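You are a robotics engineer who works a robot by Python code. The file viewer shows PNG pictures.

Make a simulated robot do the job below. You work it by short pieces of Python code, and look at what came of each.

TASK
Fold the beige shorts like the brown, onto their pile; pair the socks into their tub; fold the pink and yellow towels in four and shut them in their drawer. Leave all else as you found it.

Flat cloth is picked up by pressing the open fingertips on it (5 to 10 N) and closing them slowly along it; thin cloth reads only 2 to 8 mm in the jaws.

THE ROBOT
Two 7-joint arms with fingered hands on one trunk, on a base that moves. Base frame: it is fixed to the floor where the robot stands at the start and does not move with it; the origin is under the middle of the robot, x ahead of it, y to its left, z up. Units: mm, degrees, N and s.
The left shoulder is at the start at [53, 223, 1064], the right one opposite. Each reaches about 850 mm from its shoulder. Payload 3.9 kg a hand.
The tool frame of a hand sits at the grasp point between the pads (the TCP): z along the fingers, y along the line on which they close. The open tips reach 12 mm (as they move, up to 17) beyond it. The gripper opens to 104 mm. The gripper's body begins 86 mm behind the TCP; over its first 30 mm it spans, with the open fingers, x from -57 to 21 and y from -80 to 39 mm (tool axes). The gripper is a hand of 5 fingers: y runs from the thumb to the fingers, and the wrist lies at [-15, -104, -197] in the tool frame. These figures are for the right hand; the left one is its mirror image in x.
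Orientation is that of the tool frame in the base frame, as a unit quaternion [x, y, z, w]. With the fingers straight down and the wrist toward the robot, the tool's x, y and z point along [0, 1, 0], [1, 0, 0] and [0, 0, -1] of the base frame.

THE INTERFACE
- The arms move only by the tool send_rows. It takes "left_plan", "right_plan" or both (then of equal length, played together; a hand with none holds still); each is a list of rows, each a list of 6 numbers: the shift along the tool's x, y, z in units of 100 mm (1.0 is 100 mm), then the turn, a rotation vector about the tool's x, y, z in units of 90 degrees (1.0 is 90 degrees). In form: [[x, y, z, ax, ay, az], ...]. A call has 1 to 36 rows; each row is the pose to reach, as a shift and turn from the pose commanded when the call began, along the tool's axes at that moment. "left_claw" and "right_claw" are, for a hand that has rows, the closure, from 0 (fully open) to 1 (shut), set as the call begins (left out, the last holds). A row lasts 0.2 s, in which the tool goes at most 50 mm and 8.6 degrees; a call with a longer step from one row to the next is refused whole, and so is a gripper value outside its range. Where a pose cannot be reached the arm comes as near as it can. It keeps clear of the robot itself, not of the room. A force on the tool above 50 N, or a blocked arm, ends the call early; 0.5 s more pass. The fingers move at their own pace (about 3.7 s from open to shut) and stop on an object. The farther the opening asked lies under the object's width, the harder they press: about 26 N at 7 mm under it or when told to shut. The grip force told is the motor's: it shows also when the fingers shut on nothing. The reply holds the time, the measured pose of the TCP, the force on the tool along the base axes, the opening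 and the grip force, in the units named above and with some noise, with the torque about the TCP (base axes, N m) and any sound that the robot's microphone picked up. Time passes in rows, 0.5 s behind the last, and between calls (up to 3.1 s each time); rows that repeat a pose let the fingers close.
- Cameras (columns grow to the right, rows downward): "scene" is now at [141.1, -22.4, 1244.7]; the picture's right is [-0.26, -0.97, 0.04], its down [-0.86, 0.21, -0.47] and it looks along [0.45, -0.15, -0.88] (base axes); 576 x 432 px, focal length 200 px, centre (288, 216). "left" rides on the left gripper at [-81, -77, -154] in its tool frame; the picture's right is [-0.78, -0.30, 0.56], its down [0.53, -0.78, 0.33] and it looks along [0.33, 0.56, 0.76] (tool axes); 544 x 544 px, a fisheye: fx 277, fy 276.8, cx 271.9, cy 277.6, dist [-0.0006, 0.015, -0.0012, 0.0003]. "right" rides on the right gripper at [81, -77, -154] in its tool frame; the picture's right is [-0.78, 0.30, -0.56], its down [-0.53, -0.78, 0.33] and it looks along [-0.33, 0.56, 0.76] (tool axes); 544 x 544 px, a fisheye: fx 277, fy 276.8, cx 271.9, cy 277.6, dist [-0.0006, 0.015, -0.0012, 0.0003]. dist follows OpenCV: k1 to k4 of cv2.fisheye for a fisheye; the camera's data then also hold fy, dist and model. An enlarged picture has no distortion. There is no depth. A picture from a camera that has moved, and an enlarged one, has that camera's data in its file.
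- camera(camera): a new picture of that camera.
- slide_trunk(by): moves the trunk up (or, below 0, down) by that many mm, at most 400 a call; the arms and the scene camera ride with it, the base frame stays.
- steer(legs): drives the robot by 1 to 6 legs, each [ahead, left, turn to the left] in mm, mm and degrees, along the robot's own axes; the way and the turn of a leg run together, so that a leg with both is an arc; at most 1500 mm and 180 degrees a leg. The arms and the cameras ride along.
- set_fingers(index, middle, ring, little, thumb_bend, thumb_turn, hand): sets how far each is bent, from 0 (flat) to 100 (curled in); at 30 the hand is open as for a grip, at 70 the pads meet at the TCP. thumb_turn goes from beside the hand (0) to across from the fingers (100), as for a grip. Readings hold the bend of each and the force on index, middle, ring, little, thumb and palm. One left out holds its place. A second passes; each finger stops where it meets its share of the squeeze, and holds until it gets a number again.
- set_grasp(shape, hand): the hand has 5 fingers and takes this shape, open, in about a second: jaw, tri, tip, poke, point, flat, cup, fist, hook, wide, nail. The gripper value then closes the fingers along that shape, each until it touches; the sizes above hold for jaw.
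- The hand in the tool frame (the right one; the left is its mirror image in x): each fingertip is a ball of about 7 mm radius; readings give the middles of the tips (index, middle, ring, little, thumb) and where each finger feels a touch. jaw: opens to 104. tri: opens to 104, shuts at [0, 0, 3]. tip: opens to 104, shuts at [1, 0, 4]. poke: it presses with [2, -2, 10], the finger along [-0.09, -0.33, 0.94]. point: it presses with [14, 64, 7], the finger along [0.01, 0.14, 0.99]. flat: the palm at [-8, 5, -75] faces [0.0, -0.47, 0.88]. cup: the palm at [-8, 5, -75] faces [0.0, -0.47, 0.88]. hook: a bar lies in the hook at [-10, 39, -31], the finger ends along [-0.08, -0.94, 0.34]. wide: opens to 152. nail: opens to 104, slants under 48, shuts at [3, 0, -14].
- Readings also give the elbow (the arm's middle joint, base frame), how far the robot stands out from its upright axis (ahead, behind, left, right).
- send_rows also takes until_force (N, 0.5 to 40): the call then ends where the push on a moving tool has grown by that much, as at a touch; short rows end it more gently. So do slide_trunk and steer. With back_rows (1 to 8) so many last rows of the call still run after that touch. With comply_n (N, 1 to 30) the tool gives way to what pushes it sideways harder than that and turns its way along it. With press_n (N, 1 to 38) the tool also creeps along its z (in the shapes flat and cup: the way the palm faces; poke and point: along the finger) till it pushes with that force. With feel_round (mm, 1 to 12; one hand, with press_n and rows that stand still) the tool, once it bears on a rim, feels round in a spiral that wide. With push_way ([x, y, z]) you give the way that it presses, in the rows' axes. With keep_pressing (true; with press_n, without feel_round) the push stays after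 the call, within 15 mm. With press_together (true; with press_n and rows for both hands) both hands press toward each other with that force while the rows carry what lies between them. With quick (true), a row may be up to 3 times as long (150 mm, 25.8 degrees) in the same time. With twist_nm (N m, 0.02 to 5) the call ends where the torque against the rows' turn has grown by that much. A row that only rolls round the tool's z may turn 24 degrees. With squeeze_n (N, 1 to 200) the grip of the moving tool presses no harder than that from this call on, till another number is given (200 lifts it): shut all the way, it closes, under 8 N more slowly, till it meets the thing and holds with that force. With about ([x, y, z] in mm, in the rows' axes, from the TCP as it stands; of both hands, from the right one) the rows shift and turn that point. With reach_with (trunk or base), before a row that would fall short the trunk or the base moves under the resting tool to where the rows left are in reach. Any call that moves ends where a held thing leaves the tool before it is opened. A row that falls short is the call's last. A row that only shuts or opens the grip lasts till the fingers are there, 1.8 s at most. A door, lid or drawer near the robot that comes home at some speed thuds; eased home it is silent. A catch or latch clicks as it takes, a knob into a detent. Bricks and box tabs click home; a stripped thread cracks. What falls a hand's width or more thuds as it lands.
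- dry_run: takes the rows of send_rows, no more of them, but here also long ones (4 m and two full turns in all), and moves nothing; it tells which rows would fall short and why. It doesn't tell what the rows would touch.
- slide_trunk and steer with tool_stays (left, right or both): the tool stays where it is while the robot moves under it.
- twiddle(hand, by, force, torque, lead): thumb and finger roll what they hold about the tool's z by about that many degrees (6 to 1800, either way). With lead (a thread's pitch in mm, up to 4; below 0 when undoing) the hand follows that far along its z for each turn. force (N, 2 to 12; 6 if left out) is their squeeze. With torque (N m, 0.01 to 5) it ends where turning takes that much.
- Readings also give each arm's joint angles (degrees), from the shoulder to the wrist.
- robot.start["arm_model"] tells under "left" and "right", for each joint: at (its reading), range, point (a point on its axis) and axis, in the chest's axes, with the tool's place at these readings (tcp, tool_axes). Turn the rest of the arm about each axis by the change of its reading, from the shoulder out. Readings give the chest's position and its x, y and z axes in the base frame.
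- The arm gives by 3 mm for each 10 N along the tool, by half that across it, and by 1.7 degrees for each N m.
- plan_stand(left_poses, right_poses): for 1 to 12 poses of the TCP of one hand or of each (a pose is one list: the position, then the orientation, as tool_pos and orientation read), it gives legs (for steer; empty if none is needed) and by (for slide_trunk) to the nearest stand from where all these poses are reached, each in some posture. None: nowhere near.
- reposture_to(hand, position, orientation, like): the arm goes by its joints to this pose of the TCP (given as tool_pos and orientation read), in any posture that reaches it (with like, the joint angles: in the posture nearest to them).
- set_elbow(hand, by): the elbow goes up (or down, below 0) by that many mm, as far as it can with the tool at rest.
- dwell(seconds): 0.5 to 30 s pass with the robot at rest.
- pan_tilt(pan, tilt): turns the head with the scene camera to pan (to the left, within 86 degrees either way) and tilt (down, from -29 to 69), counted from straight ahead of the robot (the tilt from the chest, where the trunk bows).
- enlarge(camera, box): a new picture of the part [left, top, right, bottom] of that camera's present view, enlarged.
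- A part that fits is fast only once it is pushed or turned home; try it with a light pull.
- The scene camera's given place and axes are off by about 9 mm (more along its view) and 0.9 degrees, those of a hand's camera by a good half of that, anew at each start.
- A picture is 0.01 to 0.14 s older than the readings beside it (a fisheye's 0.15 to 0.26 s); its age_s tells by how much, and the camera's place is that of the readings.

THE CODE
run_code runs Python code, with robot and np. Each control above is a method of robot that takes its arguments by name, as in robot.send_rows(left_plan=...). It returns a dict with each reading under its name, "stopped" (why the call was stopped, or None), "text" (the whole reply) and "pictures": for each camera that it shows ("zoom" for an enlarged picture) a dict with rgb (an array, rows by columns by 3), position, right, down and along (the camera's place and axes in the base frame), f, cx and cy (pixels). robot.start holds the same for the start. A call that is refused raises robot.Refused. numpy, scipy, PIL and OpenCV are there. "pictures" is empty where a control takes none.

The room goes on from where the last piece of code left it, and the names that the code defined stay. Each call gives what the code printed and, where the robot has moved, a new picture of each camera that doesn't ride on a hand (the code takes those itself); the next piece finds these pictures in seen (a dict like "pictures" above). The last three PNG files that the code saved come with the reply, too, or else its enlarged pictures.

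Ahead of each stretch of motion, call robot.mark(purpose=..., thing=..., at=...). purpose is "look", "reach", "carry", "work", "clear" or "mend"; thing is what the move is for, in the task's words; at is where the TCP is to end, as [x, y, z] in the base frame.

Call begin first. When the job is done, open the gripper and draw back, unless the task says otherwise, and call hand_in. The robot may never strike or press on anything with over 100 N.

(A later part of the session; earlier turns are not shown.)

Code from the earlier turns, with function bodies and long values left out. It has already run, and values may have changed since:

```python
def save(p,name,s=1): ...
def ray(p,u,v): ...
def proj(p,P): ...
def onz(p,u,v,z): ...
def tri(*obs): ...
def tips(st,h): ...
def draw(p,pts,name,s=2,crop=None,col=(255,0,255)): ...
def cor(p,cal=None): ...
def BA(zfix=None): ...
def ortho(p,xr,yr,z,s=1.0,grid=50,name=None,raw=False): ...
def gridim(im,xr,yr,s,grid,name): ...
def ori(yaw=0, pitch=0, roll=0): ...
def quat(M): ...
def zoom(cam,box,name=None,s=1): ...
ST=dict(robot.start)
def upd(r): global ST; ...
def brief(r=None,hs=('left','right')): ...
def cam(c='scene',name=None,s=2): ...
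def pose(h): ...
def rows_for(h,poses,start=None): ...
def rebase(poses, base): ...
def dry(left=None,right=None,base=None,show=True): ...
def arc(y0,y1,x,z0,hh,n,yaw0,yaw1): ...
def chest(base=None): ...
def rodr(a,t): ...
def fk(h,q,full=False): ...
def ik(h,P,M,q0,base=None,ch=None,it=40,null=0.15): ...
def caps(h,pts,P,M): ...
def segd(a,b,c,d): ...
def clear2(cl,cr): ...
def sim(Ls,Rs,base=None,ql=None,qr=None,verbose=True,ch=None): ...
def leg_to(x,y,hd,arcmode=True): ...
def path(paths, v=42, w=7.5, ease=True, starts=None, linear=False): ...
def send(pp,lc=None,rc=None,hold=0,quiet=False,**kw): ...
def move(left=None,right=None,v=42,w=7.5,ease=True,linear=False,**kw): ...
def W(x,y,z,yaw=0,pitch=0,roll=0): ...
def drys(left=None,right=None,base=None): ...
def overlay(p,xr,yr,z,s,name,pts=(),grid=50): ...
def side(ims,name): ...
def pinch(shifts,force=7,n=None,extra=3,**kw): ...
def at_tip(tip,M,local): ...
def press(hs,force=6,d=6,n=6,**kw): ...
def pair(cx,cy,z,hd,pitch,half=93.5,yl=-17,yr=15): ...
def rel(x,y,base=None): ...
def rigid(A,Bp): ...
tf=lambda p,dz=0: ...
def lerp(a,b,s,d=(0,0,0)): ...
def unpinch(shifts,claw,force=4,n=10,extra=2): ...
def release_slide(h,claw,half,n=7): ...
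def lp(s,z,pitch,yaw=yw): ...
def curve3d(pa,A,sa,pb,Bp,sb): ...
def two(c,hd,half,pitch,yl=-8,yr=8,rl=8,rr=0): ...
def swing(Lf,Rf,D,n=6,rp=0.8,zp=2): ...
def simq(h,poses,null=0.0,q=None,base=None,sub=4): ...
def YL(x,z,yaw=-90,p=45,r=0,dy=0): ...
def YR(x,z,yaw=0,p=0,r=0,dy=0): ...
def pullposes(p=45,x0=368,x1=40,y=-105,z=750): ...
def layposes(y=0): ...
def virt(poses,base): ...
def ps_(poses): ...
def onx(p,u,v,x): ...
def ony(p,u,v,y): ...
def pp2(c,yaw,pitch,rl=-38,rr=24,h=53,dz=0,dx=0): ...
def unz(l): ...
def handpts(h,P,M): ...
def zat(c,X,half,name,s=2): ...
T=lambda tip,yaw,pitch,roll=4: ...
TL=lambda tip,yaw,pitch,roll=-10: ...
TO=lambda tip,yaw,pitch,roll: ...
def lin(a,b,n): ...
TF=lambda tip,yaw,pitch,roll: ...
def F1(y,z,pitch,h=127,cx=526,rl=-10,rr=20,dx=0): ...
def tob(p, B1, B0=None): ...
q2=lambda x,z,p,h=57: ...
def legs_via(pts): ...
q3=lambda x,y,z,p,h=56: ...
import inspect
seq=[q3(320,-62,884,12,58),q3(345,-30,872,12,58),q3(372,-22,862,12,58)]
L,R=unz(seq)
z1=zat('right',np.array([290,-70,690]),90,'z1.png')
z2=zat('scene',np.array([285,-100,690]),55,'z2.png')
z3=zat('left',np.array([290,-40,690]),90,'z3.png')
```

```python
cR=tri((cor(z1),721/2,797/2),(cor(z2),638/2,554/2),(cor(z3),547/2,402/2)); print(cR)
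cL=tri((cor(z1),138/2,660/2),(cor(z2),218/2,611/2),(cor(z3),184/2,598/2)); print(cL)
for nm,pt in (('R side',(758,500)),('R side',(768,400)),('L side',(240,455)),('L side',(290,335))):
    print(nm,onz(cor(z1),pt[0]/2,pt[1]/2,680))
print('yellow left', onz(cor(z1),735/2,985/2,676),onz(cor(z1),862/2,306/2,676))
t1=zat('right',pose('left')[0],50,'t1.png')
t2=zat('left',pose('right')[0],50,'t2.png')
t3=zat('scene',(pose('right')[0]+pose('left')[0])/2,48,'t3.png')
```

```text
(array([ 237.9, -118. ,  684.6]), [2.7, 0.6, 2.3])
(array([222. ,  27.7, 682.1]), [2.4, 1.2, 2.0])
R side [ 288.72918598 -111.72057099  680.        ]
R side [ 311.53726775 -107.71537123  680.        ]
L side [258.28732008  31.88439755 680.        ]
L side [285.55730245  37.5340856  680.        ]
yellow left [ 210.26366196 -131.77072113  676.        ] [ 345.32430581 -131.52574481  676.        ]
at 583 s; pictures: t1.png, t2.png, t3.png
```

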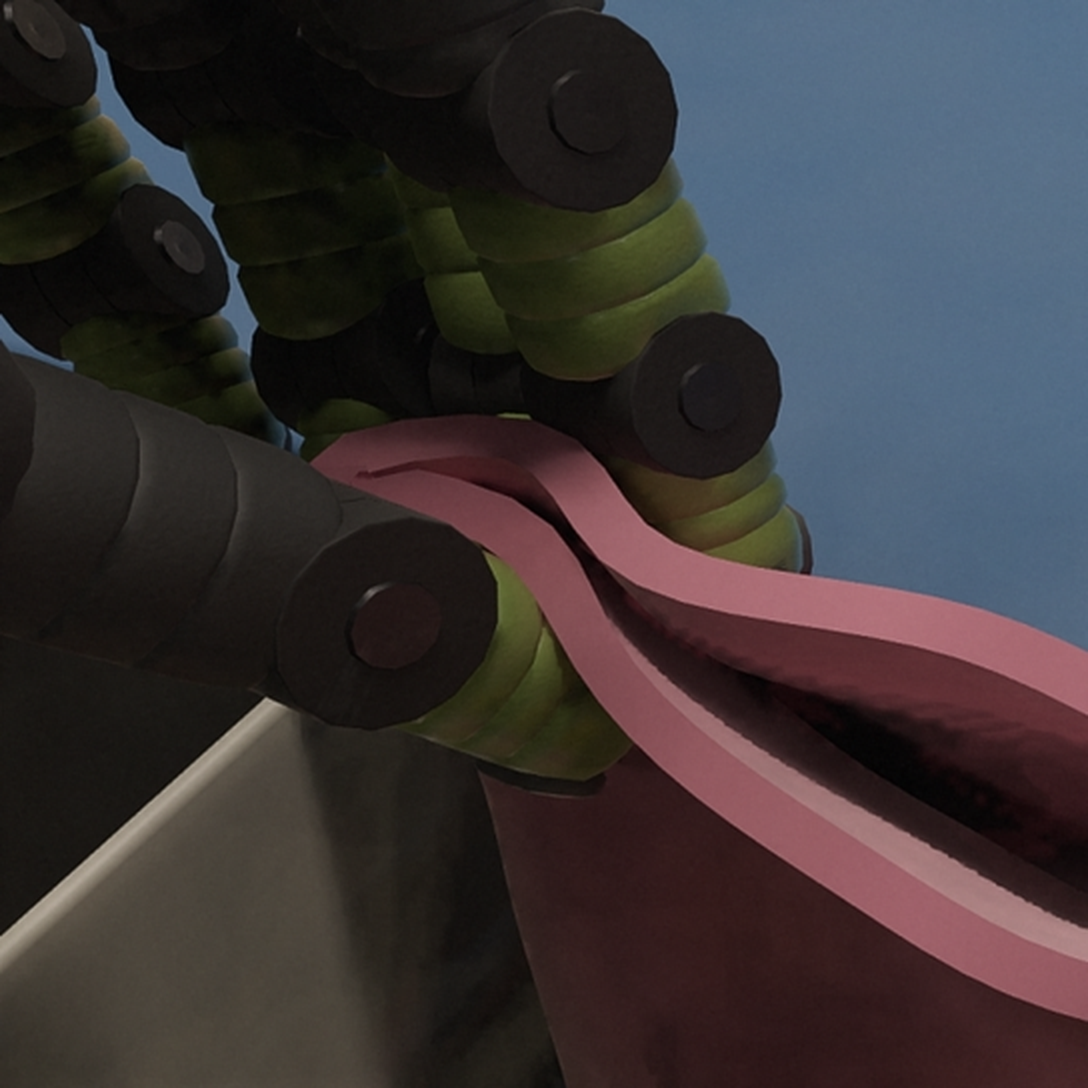

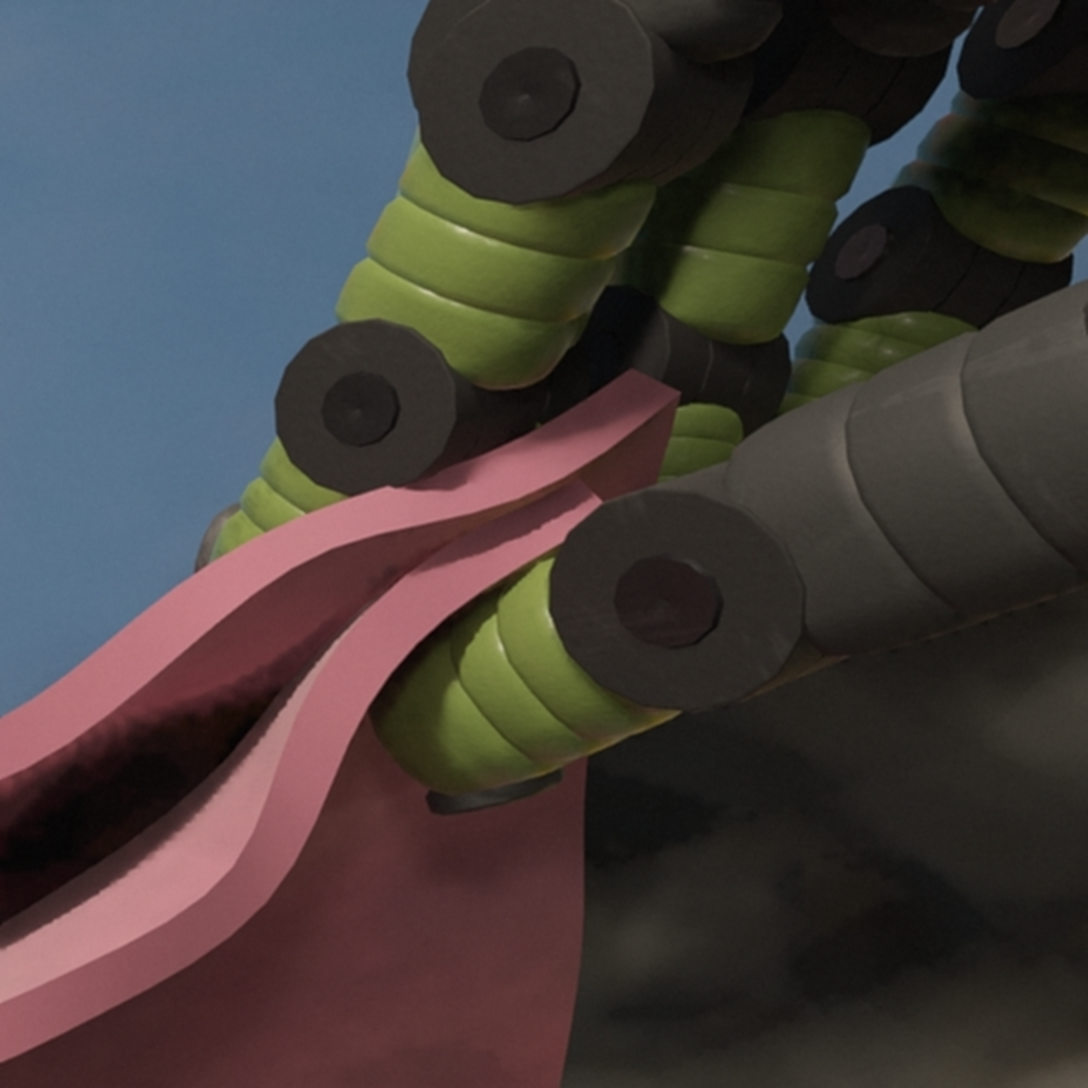

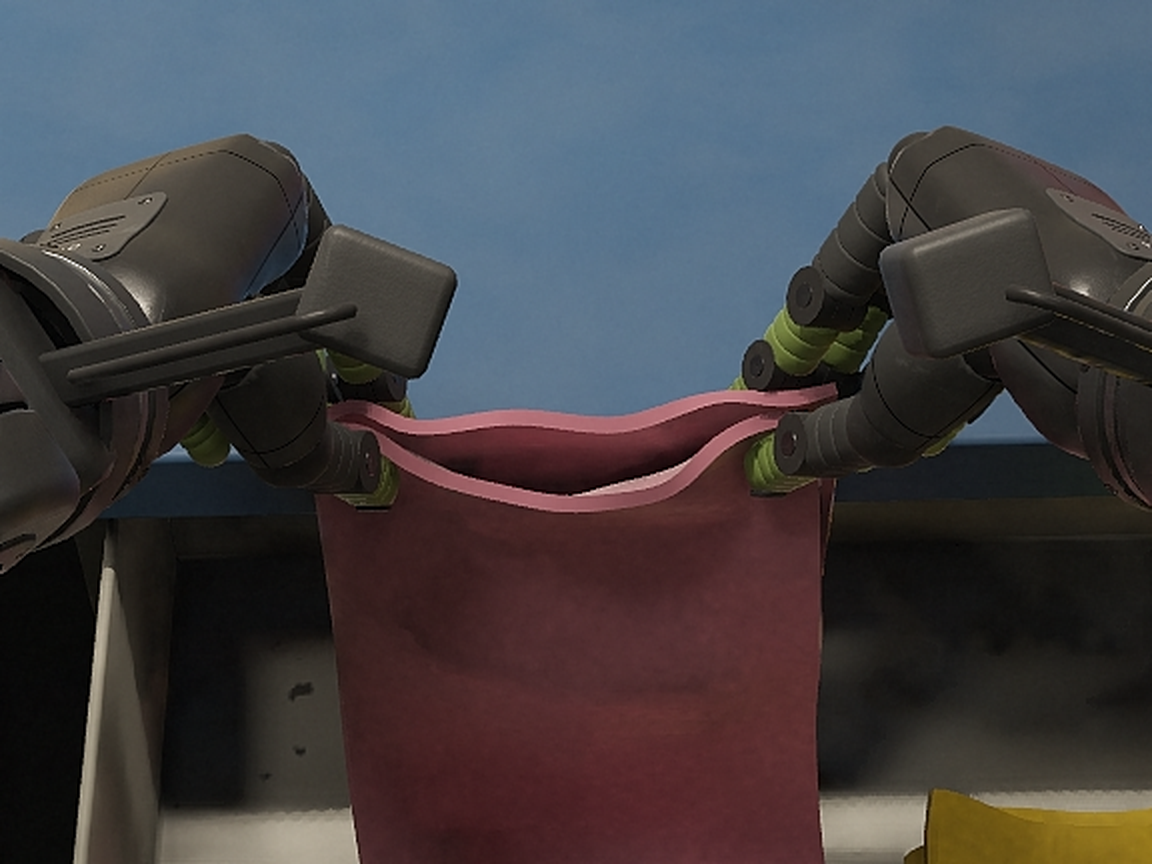

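```python
print('R top',tri((cor(t2),660/2,385/2),(cor(t3),835/2,389/2)),pose('right')[0])
print('L top',tri((cor(t1),325/2,460/2),(cor(t3),328/2,412/2)),pose('left')[0])
e=np.array([230,-45.]); yw=6.5; u=np.array([np.cos(np.radians(yw)),np.sin(np.radians(yw))])
def qf(s,z,pitch,yaw=yw,h=58,rl=-22,rr=30,off=0):
    c=e+u*s+np.array([-u[1],u[0]])*off
    return pp2((c[0],c[1],z),yaw,pitch,rl,rr,h)
seq=[qf(143,836,10,4),qf(128,806,10),qf(75,767,10),qf(40,735,10),qf(28,714,10),qf(5,714,10)]
L,R=unz(seq)
drys(L,R)
for i in range(len(seq)):
    for h,p in (('left',L[i]),('right',R[i])):
        P=np.array(handpts(h,p[0],p[1]))
        lo=P[P[:,2]<800]; tb=P[(P[:,2]<835)&(P[:,2]>780)]
        print(i,h,np.round(p[0]),'below800: x',np.round([lo[:,0].min(),lo[:,0].max()]) if len(lo) else None,'y',np.round([lo[:,1].min(),lo[:,1].max()]) if len(lo) else None,'minz',np.round(P[P[:,2].argmin()]),'tbl maxx',np.round(tb[:,0].max()) if len(tb) else None)
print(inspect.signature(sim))
sim(L,R)
```

```text
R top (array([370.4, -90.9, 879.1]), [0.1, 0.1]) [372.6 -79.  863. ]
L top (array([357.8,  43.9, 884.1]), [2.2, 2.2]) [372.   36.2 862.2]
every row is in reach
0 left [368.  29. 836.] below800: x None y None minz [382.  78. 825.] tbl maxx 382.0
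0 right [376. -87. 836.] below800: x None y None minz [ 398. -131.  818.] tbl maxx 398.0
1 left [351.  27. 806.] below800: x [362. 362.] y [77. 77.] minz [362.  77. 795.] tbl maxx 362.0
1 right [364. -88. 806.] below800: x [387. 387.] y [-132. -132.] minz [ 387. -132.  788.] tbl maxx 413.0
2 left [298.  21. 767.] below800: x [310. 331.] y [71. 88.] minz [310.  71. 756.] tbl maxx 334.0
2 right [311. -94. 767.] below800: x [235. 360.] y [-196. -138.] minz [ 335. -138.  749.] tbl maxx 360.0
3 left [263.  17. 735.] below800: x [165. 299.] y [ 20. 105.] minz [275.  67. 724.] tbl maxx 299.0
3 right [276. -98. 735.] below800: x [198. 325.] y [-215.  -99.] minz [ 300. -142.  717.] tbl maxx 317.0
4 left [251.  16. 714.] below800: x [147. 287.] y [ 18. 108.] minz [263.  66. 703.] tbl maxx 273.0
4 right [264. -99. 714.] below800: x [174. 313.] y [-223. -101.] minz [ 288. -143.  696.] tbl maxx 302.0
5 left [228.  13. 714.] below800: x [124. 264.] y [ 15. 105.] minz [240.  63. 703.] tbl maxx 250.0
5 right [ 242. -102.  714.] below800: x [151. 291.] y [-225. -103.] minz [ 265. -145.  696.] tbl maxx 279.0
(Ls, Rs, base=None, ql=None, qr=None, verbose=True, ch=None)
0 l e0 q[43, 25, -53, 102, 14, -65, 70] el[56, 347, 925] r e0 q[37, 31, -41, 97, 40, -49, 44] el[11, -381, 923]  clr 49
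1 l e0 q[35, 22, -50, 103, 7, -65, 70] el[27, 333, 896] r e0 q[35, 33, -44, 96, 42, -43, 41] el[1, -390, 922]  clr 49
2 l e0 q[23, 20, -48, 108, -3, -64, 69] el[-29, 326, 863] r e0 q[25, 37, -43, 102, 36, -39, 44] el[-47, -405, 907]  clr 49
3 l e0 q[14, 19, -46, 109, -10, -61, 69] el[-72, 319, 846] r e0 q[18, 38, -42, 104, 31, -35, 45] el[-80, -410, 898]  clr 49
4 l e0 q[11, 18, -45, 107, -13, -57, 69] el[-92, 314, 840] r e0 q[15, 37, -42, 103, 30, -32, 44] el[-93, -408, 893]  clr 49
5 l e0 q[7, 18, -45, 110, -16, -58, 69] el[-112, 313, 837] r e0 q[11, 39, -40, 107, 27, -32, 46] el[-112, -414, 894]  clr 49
at 583 s; pictures: scene
```

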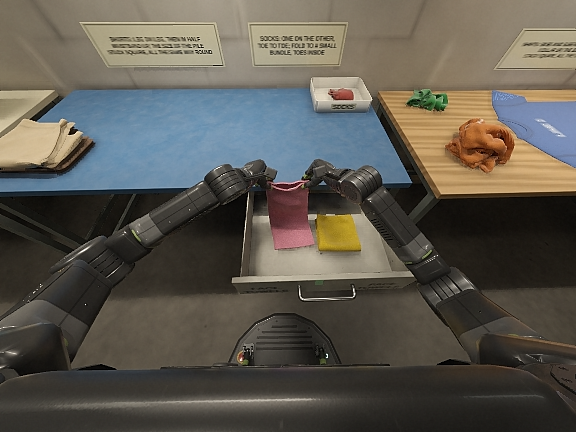

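```python
seq=[qf(137,843,10,2,off=3),qf(120,815,10,3,off=2),qf(100,790,10,4.5),qf(72,764,10),qf(45,737,10),qf(34,717,10)]
L,R=unz(seq)
def dbox(P,lo,hi):
    d=np.maximum(np.maximum(np.array(lo)-P,P-np.array(hi)),0); return np.linalg.norm(d,axis=1).min()
prev=(pose('left'),pose('right'))
mn=1e9
for (l,r_) in seq:
    for t in np.linspace(0,1,6)[1:]:
        Pp=prev[1][0]*(1-t)+r_[0]*t
        P=np.array(handpts('right',Pp,r_[1])); d=dbox(P,[405,-473,787],[1145,1120,820]); mn=min(mn,d)
    prev=(l,r_); print(np.round(r_[0]),round(d,1))
print('min',mn)
if mn>=8:
    robot.mark(purpose='work',thing='pink towel',at=[float(v) for v in np.round(R[-1][0])])
    r=move(left=L,right=R,v=24)
    z1=zat('right',np.array([270,-40,700]),110,'z1.png')
    z2=zat('scene',np.array([285,-70,700]),50,'z2.png')
    z3=zat('left',np.array([270,-50,700]),110,'z3.png')
```

```text
[368. -84. 843.] 18.0
[352. -87. 815.] 18.3
[334. -92. 790.] 24.2
[308. -94. 764.] 47.8
[281. -98. 737.] 79.9
[270. -99. 717.] 95.7
min 14.8269911173203
t 586.1 stopped None base [-180.0, 1.9, -1.0] chest [-193.4, 4.4, 1153.4]
  left [258.2, 15.9, 716.9] F [-0.7, 0.0, 0.4] gap 0.0 grip 25.8 ff [0.0, 0.1, 0.0, 0.0, 0.1, 0.0] q [26, 28, -64, 107, -10, -60, 88]
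  right [271.3, -99.3, 717.5] F [0.3, 0.2, 0.5] gap 0.0 grip 26.2 ff [0.0, 0.0, 0.1, 0.0, 0.1, 0.0] q [14, 35, -38, 102, 32, -34, 39]
   ["left joints allow a turn about the tool's z of: [340.0, -90.0]", "right joints allow a turn about the tool's z of: [100.0, -20.0]"]
at 586 s; pictures: scene, z1.png, z2.png, z3.png
```

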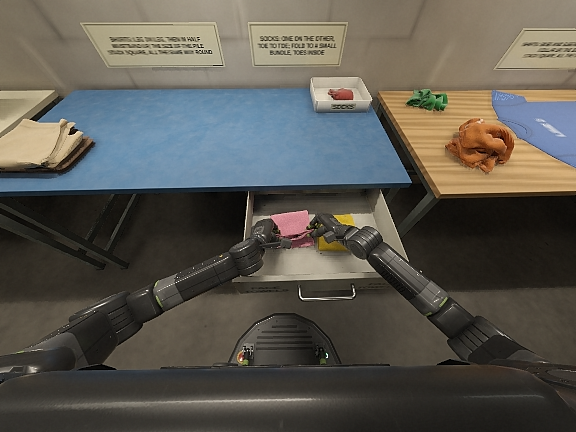

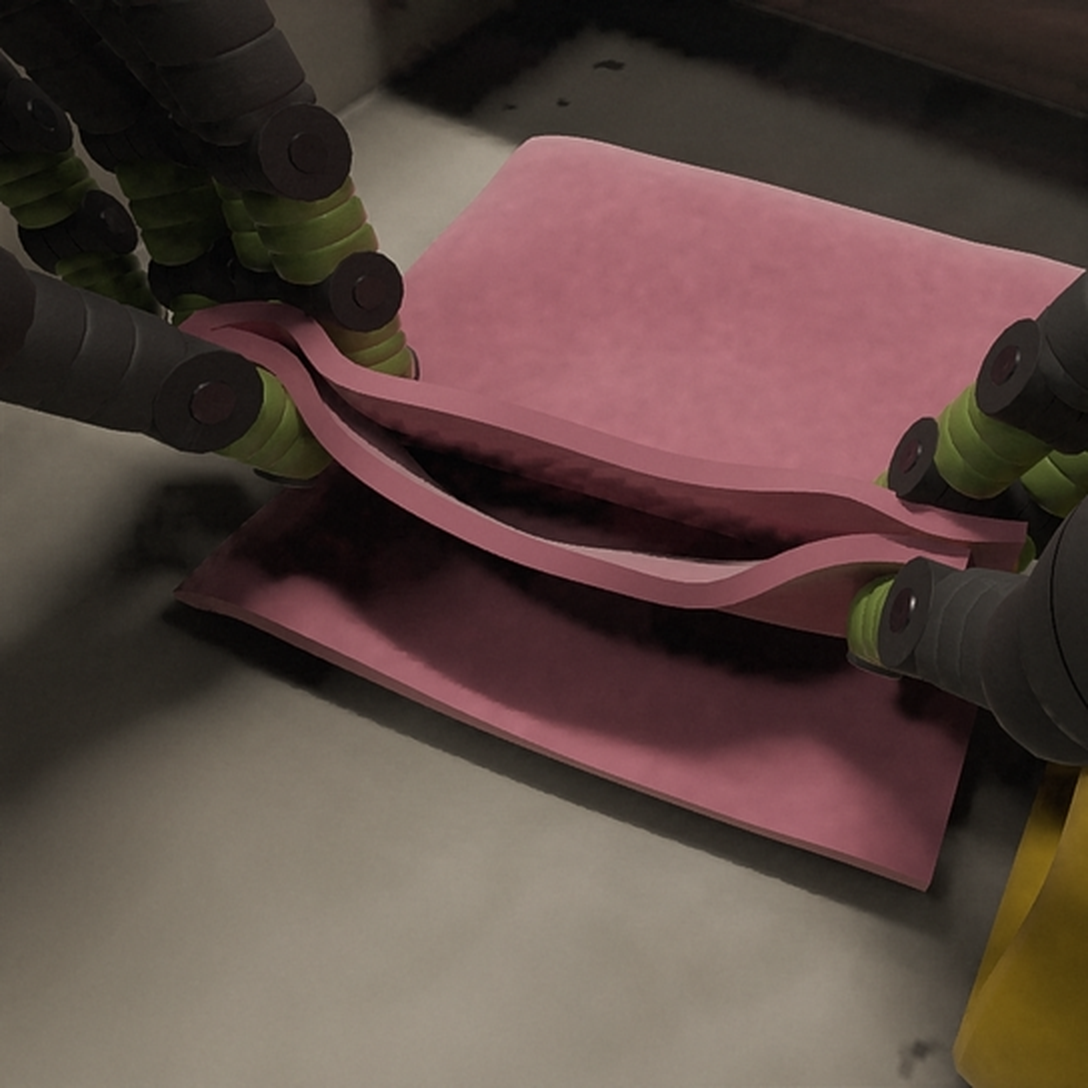

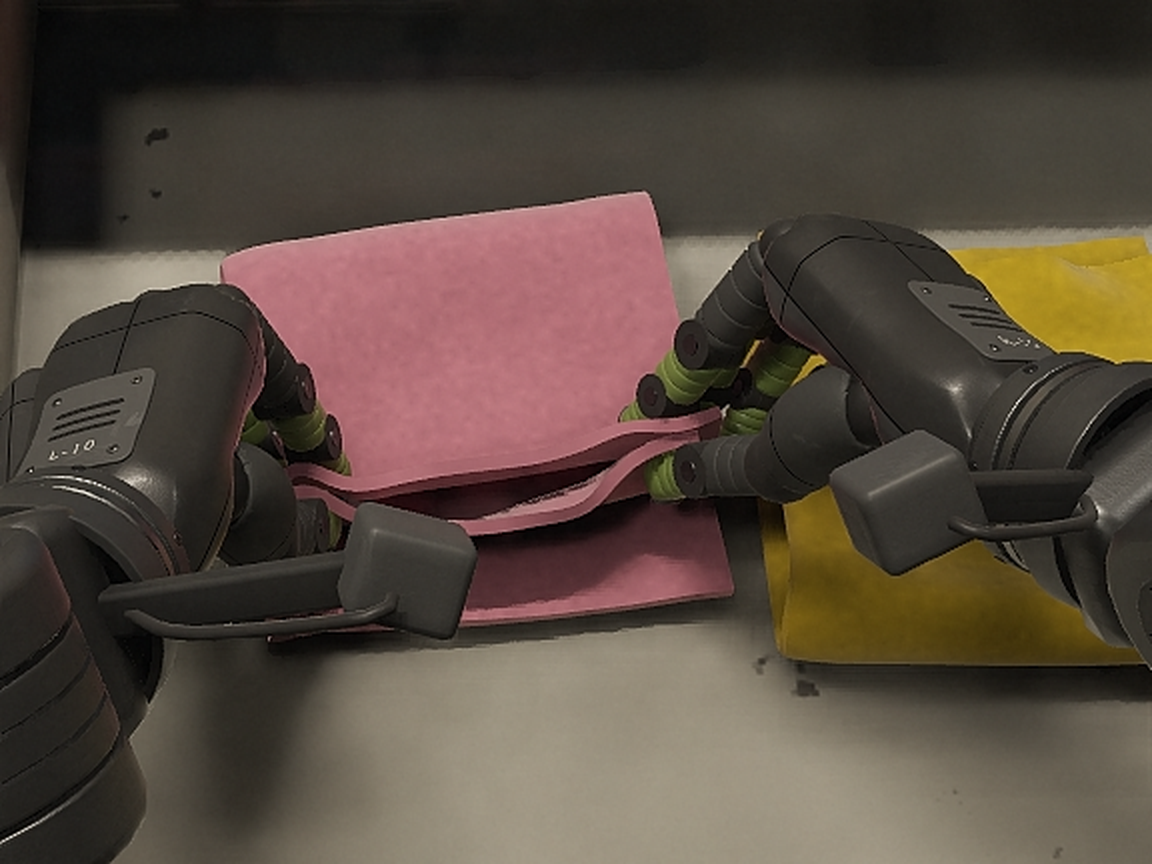

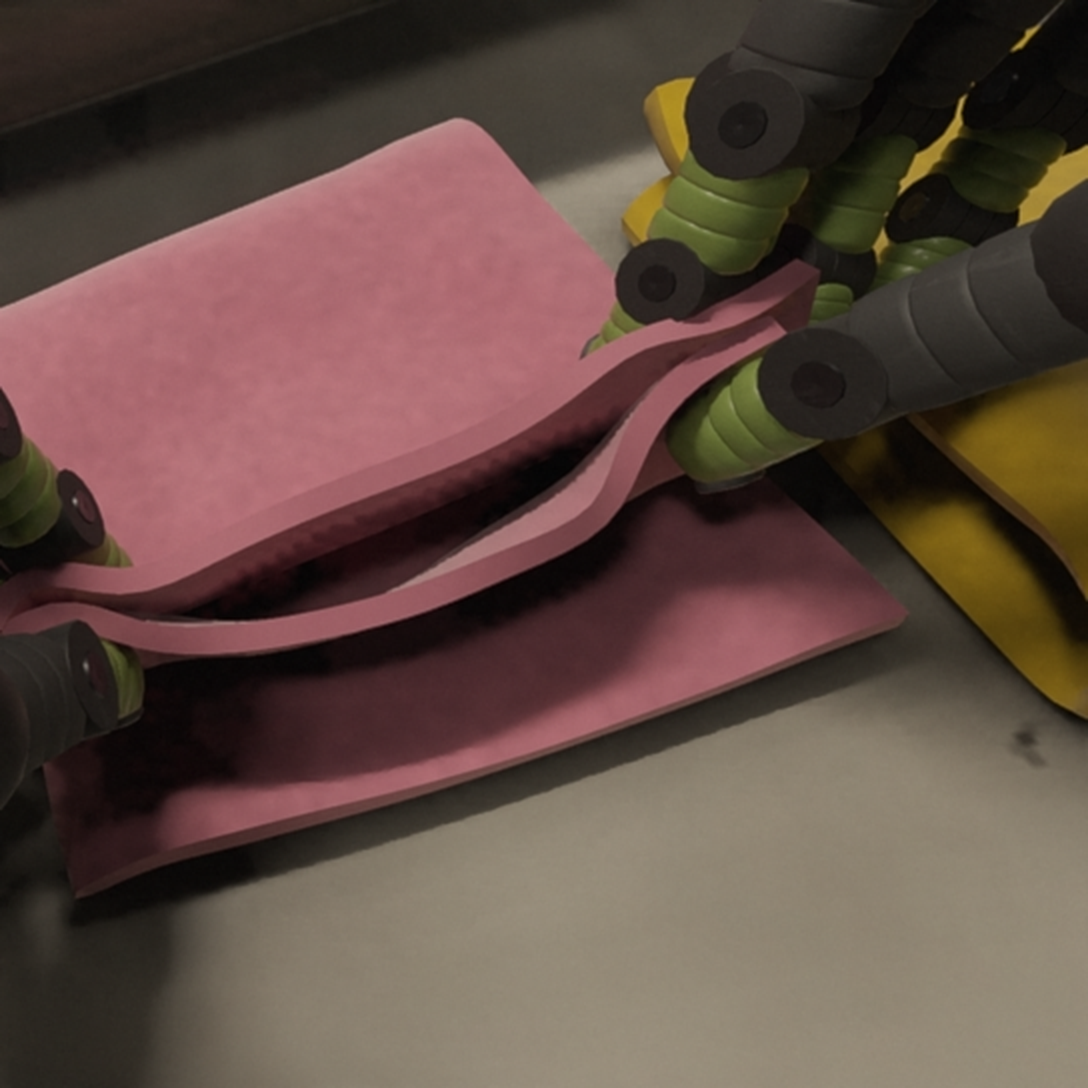

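```python
print('bR',tri((cor(z1),928/2,882/2),(cor(z2),733/2,592/2),(cor(z3),906/2,614/2)))
print('bL',tri((cor(z1),176/2,592/2),(cor(z2),272/2,638/2),(cor(z3),77/2,890/2)))
print('foldR',tri((cor(z2),648/2,194/2),(cor(z3),466/2,120/2)))
print('foldL',tri((cor(z1),532/2,138/2),(cor(z2),228/2,256/2)))
print('topR',tri((cor(z1),1024/2,531/2),(cor(z2),719/2,413/2),(cor(z3),809/2,266/2)))
print('topL',tri((cor(z1),185/2,325/2),(cor(z3),0/2,610/2)))
```

```text
bR (array([ 235.2, -117.6,  682.8]), [1.0, 0.4, 1.4])
bL (array([224.1,  28.6, 682. ]), [1.0, 0.5, 1.4])
foldR (array([ 374.9, -101.6,  704.4]), [1.0, 1.0])
foldL (array([355.8,  44.2, 699. ]), [1.6, 1.6])
topR (array([ 271.8, -111.3,  733.2]), [0.2, 0.4, 0.5])
topL (array([243.5,  21.2, 740.4]), [2.2, 2.2])
at 586 s; pictures: none, as the robot has not moved
```

```python
a=qf(34,717,10); b=qf(12,717,10)
rows=[qf(34-22*t,717,10) for t in np.linspace(0,1,9)[1:]]
L,R=unz(rows)
robot.mark(purpose='clear',thing='pink towel',at=[float(v) for v in np.round(R[-1][0])])
r=send({'left':L,'right':R},lc=0.55,rc=0.55)
z1=zat('right',np.array([262,-40,700]),110,'z1.png')
z2=zat('scene',np.array([285,-70,700]),50,'z2.png')
z3=zat('left',np.array([262,-50,700]),110,'z3.png')
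```

```text
t 588.0 stopped None base [-180.0, 1.9, -1.0] chest [-193.9, 4.4, 1153.4]
  left [234.5, 14.1, 717.5] F [-0.6, 0.2, -0.1] gap 47.0 grip 0.1 ff [0.0, 0.0, 0.1, 0.0, 0.1, 0.0] q [23, 28, -65, 110, -13, -63, 89]
  right [247.9, -101.2, 716.8] F [0.3, -0.1, 0.3] gap 47.0 grip 0.2 ff [0.0, 0.0, 0.0, 0.0, 0.1, 0.1] q [10, 36, -36, 106, 30, -34, 40]
   ["left joints allow a turn about the tool's z of: [340.0, -90.0]", "right joints allow a turn about the tool's z of: [100.0, -20.0]"]
at 588 s; pictures: scene, z1.png, z2.png, z3.png
```

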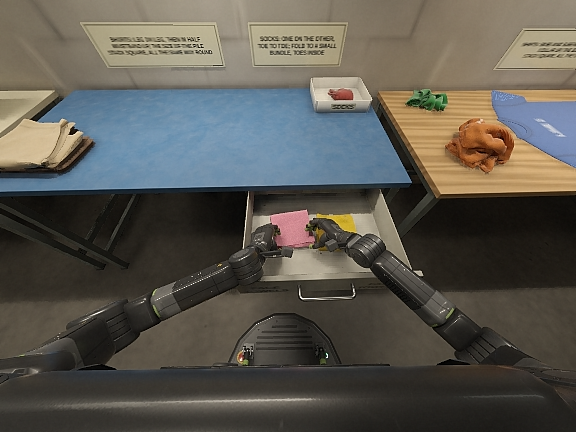

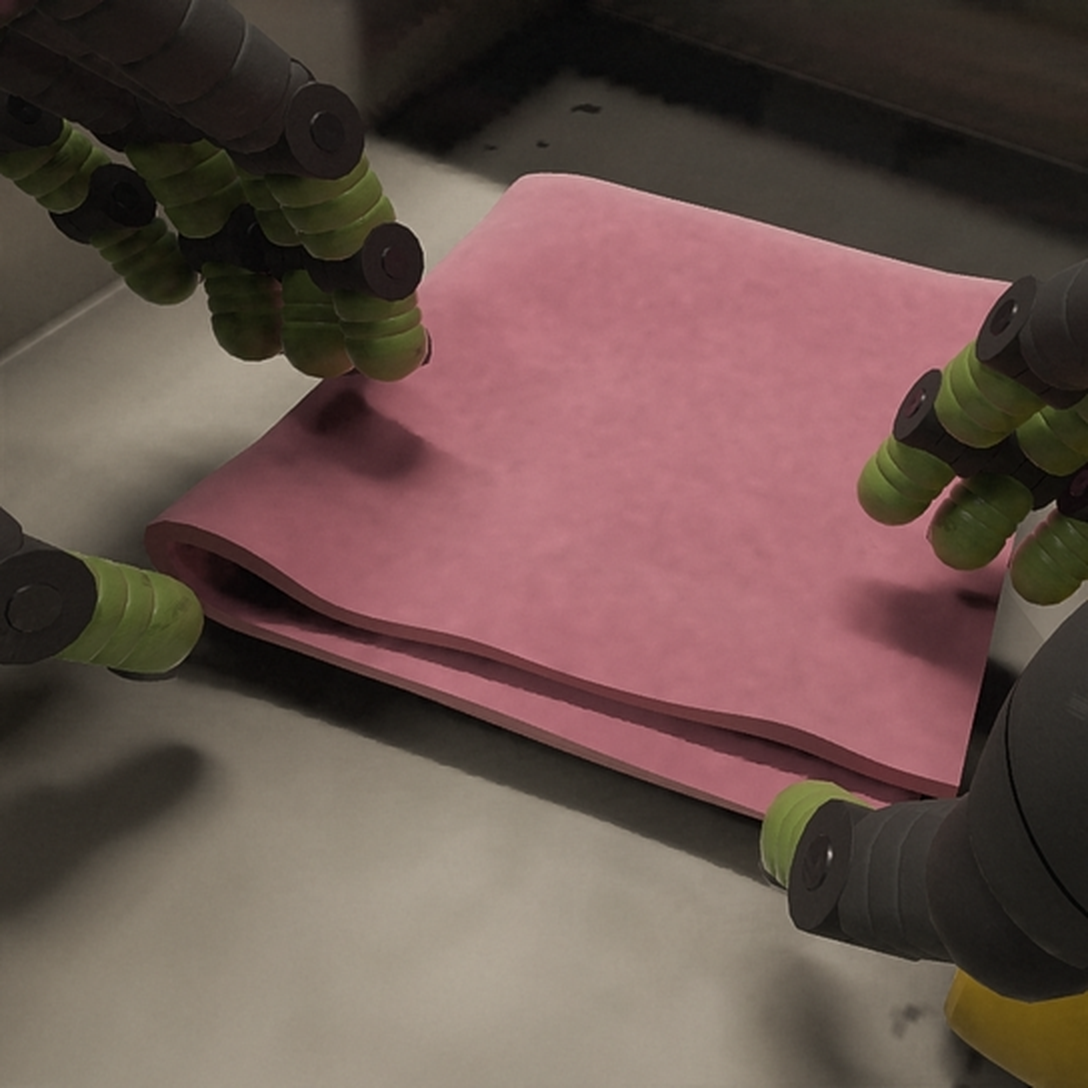

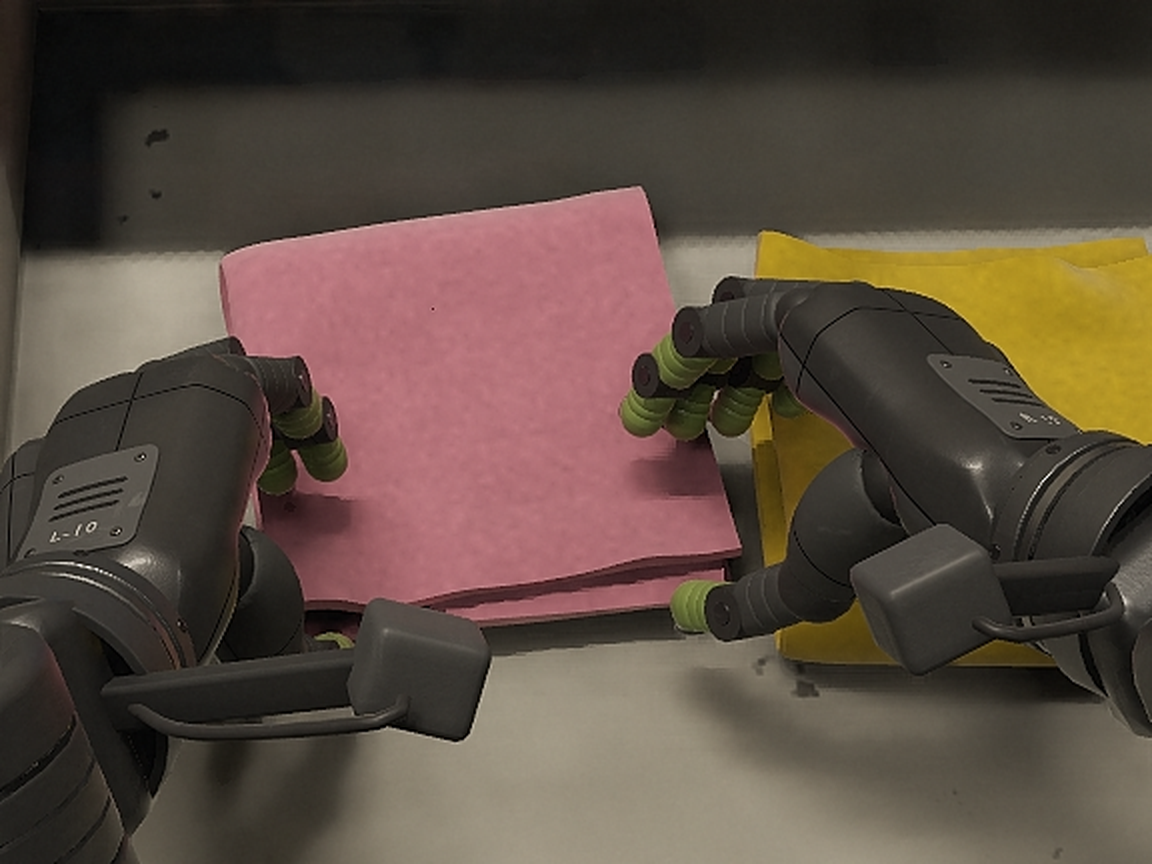

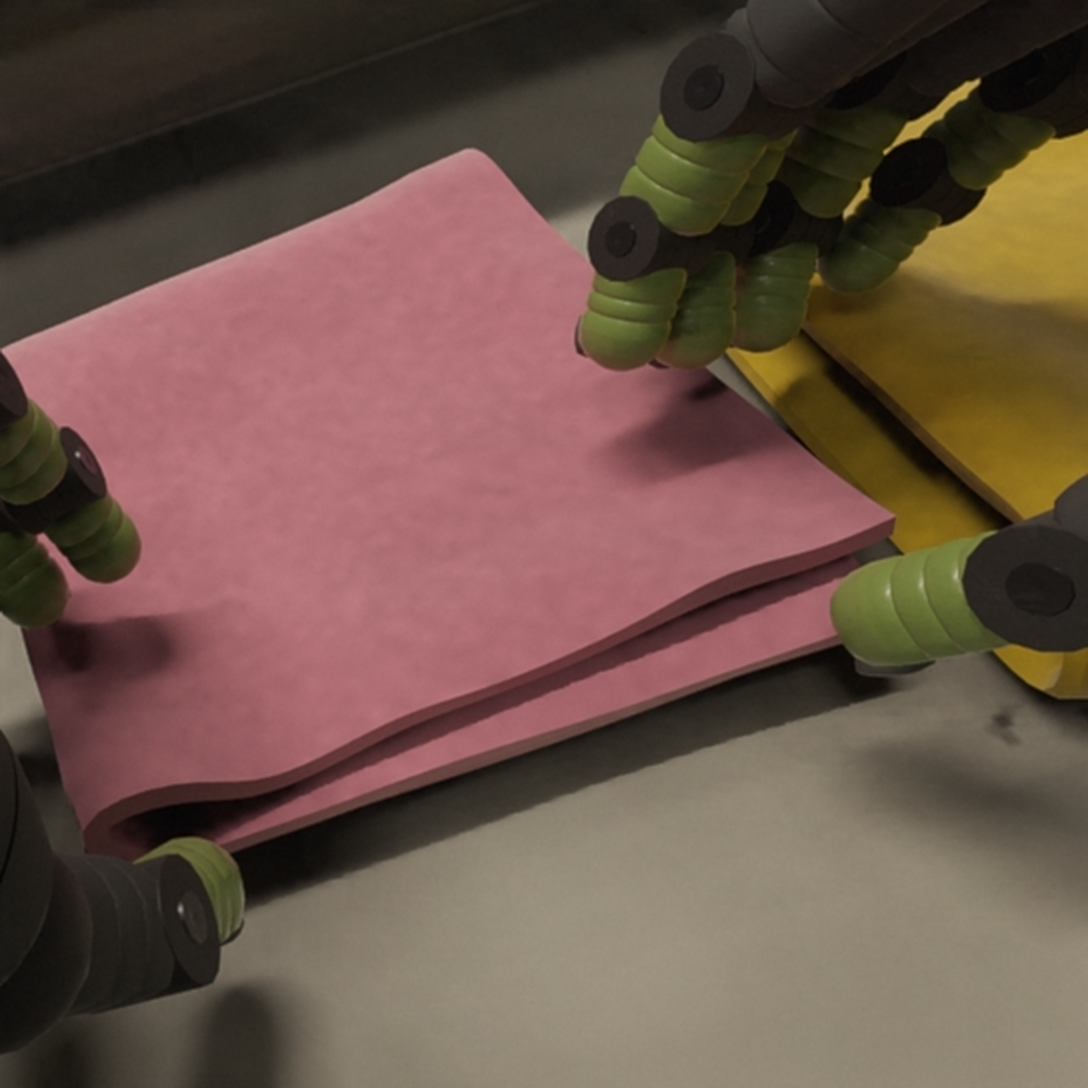

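```python
Lp=[W(232,12,765,6,10,-22),W(225,40,840,4,12,-20),W(215,150,885,0,14,-14),W(215,230,890,0,14,-10)]
Rp=[W(245,-102,765,6,10,29),W(222,-106,830,3,11,20),W(192,-110,858,0,12,10),W(186,-111,860,0,12,6)]
drys(Lp,Rp)
print(sim(Lp,Rp))
print(ST.keys())
for base in ((-420,6,-1),):
    Rq=[W(-54,-111,860,0,12,6),W(-58,-111,790,0,12,4),W(-54,-111,715,0,12,2),W(50,-111,715,0,12,2),W(180,-111,715,0,12,2),W(308,-111,715,0,12,2)]
    Lq=[W(-25,234,890,0,14,-10)]*len(Rq)
    try: print(sim(Lq,Rq,base=base))
    except Exception as ex: print('err',ex)
```

```text
every row is in reach
0 l e0 q[16, 22, -51, 117, -10, -68, 73] el[-68, 335, 853] r e0 q[12, 39, -36, 115, 28, -42, 47] el[-108, -416, 895]  clr 45
1 l e0 q[18, 24, -45, 130, -4, -80, 64] el[-58, 345, 860] r e0 q[15, 40, -37, 131, 16, -64, 57] el[-95, -419, 901]  clr 42
2 l e0 q[18, 47, -35, 142, 14, -77, 63] el[-70, 459, 933] r e0 q[18, 35, -43, 140, 4, -85, 58] el[-78, -399, 890]  clr 113
3 l e0 q[12, 67, -27, 142, 22, -64, 68] el[-107, 526, 1021] r e0 q[19, 32, -44, 141, 0, -91, 55] el[-74, -384, 882]  clr 171
(np.float64(0.0), np.float64(2.3), np.float64(42.0))
dict_keys(['stopped', 'text', 'time', 'left_tool_pos', 'left_orientation', 'left_wrist_force', 'left_moment', 'left_finger_gap', 'left_grip_force', 'left_shape', 'left_bend', 'left_finger forces', 'left_fingertips', 'left_joint angles', 'left_elbow', 'right_tool_pos', 'right_orientation', 'right_wrist_force', 'right_moment', 'right_finger_gap', 'right_grip_force', 'right_shape', 'right_bend', 'right_finger forces', 'right_fingertips', 'right_joint angles', 'right_elbow', 'trunk travel left (down, up)', 'robot x, y, heading', 'stands out', 'chest position', 'chest axes', 'head pan, tilt', 'pictures', 'arm_model', "left joints allow a turn about the tool's z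 of", "right joints allow a turn about the tool's z of", 'left_mean force', 'right_mean force', 'left hand out of reach, approached as far as the arm can', 'right_touch', 'right hand out of reach, approached as far as the arm can', 'cut short'])
0 l e0 q[25, 74, -43, 142, 20, -61, 76] el[-331, 541, 1059] r e0 q[14, 29, -38, 141, -1, -91, 49] el[-334, -363, 867]  clr 175
1 l e0 q[22, 73, -39, 142, 20, -61, 75] el[-334, 540, 1052] r e0 q[5, 29, -41, 133, -11, -78, 50] el[-380, -363, 860]  clr 190
2 l e0 q[20, 72, -37, 142, 21, -62, 74] el[-336, 538, 1047] r e0 q[0, 27, -42, 121, -18, -66, 54] el[-403, -353, 854]  clr 226
3 l e0 q[19, 71, -36, 142, 21, -62, 73] el[-337, 537, 1044] r e0 q[16, 23, -42, 105, -8, -63, 50] el[-318, -334, 857]  clr 225
4 l e0 q[18, 71, -35, 142, 21, -62, 73] el[-338, 537, 1042] r e0 q[37, 17, -46, 77, 2, -52, 47] el[-215, -301, 895]  clr 241
5 l e0 q[18, 71, -34, 142, 21, -62, 72] el[-339, 536, 1041] r e0 q[63, -3, -48, 16, 18, -24, 31] el[-111, -188, 998]  clr 284
(np.float64(0.0), np.float64(2.3), np.float64(175.0))
at 588 s; pictures: scene
```

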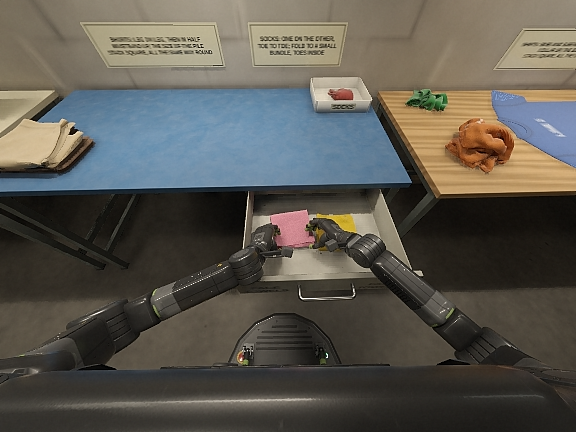

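```python
Lp=[W(233,12,765,6,10,-22),W(230,40,835,4,12,-20),W(230,110,868,0,14,-16),W(232,170,872,0,14,-14)]
Rp=[W(245,-102,765,6,10,29),W(222,-106,825,3,11,20),W(194,-110,850,0,12,10),W(186,-111,852,0,12,6)]
robot.mark(purpose='clear',thing='pink towel',at=[186,-111,852])
r=move(left=Lp,right=Rp,v=36,lc=0.0,rc=0.0)
z2=zat('scene',np.array([290,-115,690]),55,'z2.png')
z1=zat('right',np.array([295,-100,690]),130,'z1.png')
z3=zat('left',np.array([295,-60,690]),110,'z3.png')
```

```text
t 590.8 stopped None base [-180.0, 1.9, -1.0] chest [-193.9, 5.7, 1153.5]
  left [232.7, 169.8, 872.3] F [-0.6, 0.2, 0.0] gap 103.6 grip 0.1 ff [0.0, 0.0, 0.1, 0.0, 0.1, 0.1] q [31, 60, -50, 138, 15, -67, 76]
  right [185.5, -110.6, 851.6] F [0.0, -0.3, 0.0] gap 97.0 grip 0.0 ff [0.0, 0.1, 0.1, 0.1, 0.0, 0.1] q [14, 30, -41, 141, -3, -89, 51]
   ["left joints allow a turn about the tool's z of: [50.0, -50.0]", "right joints allow a turn about the tool's z of: [50.0, -310.0]"]
at 592 s; pictures: scene, z2.png, z1.png, z3.png
```

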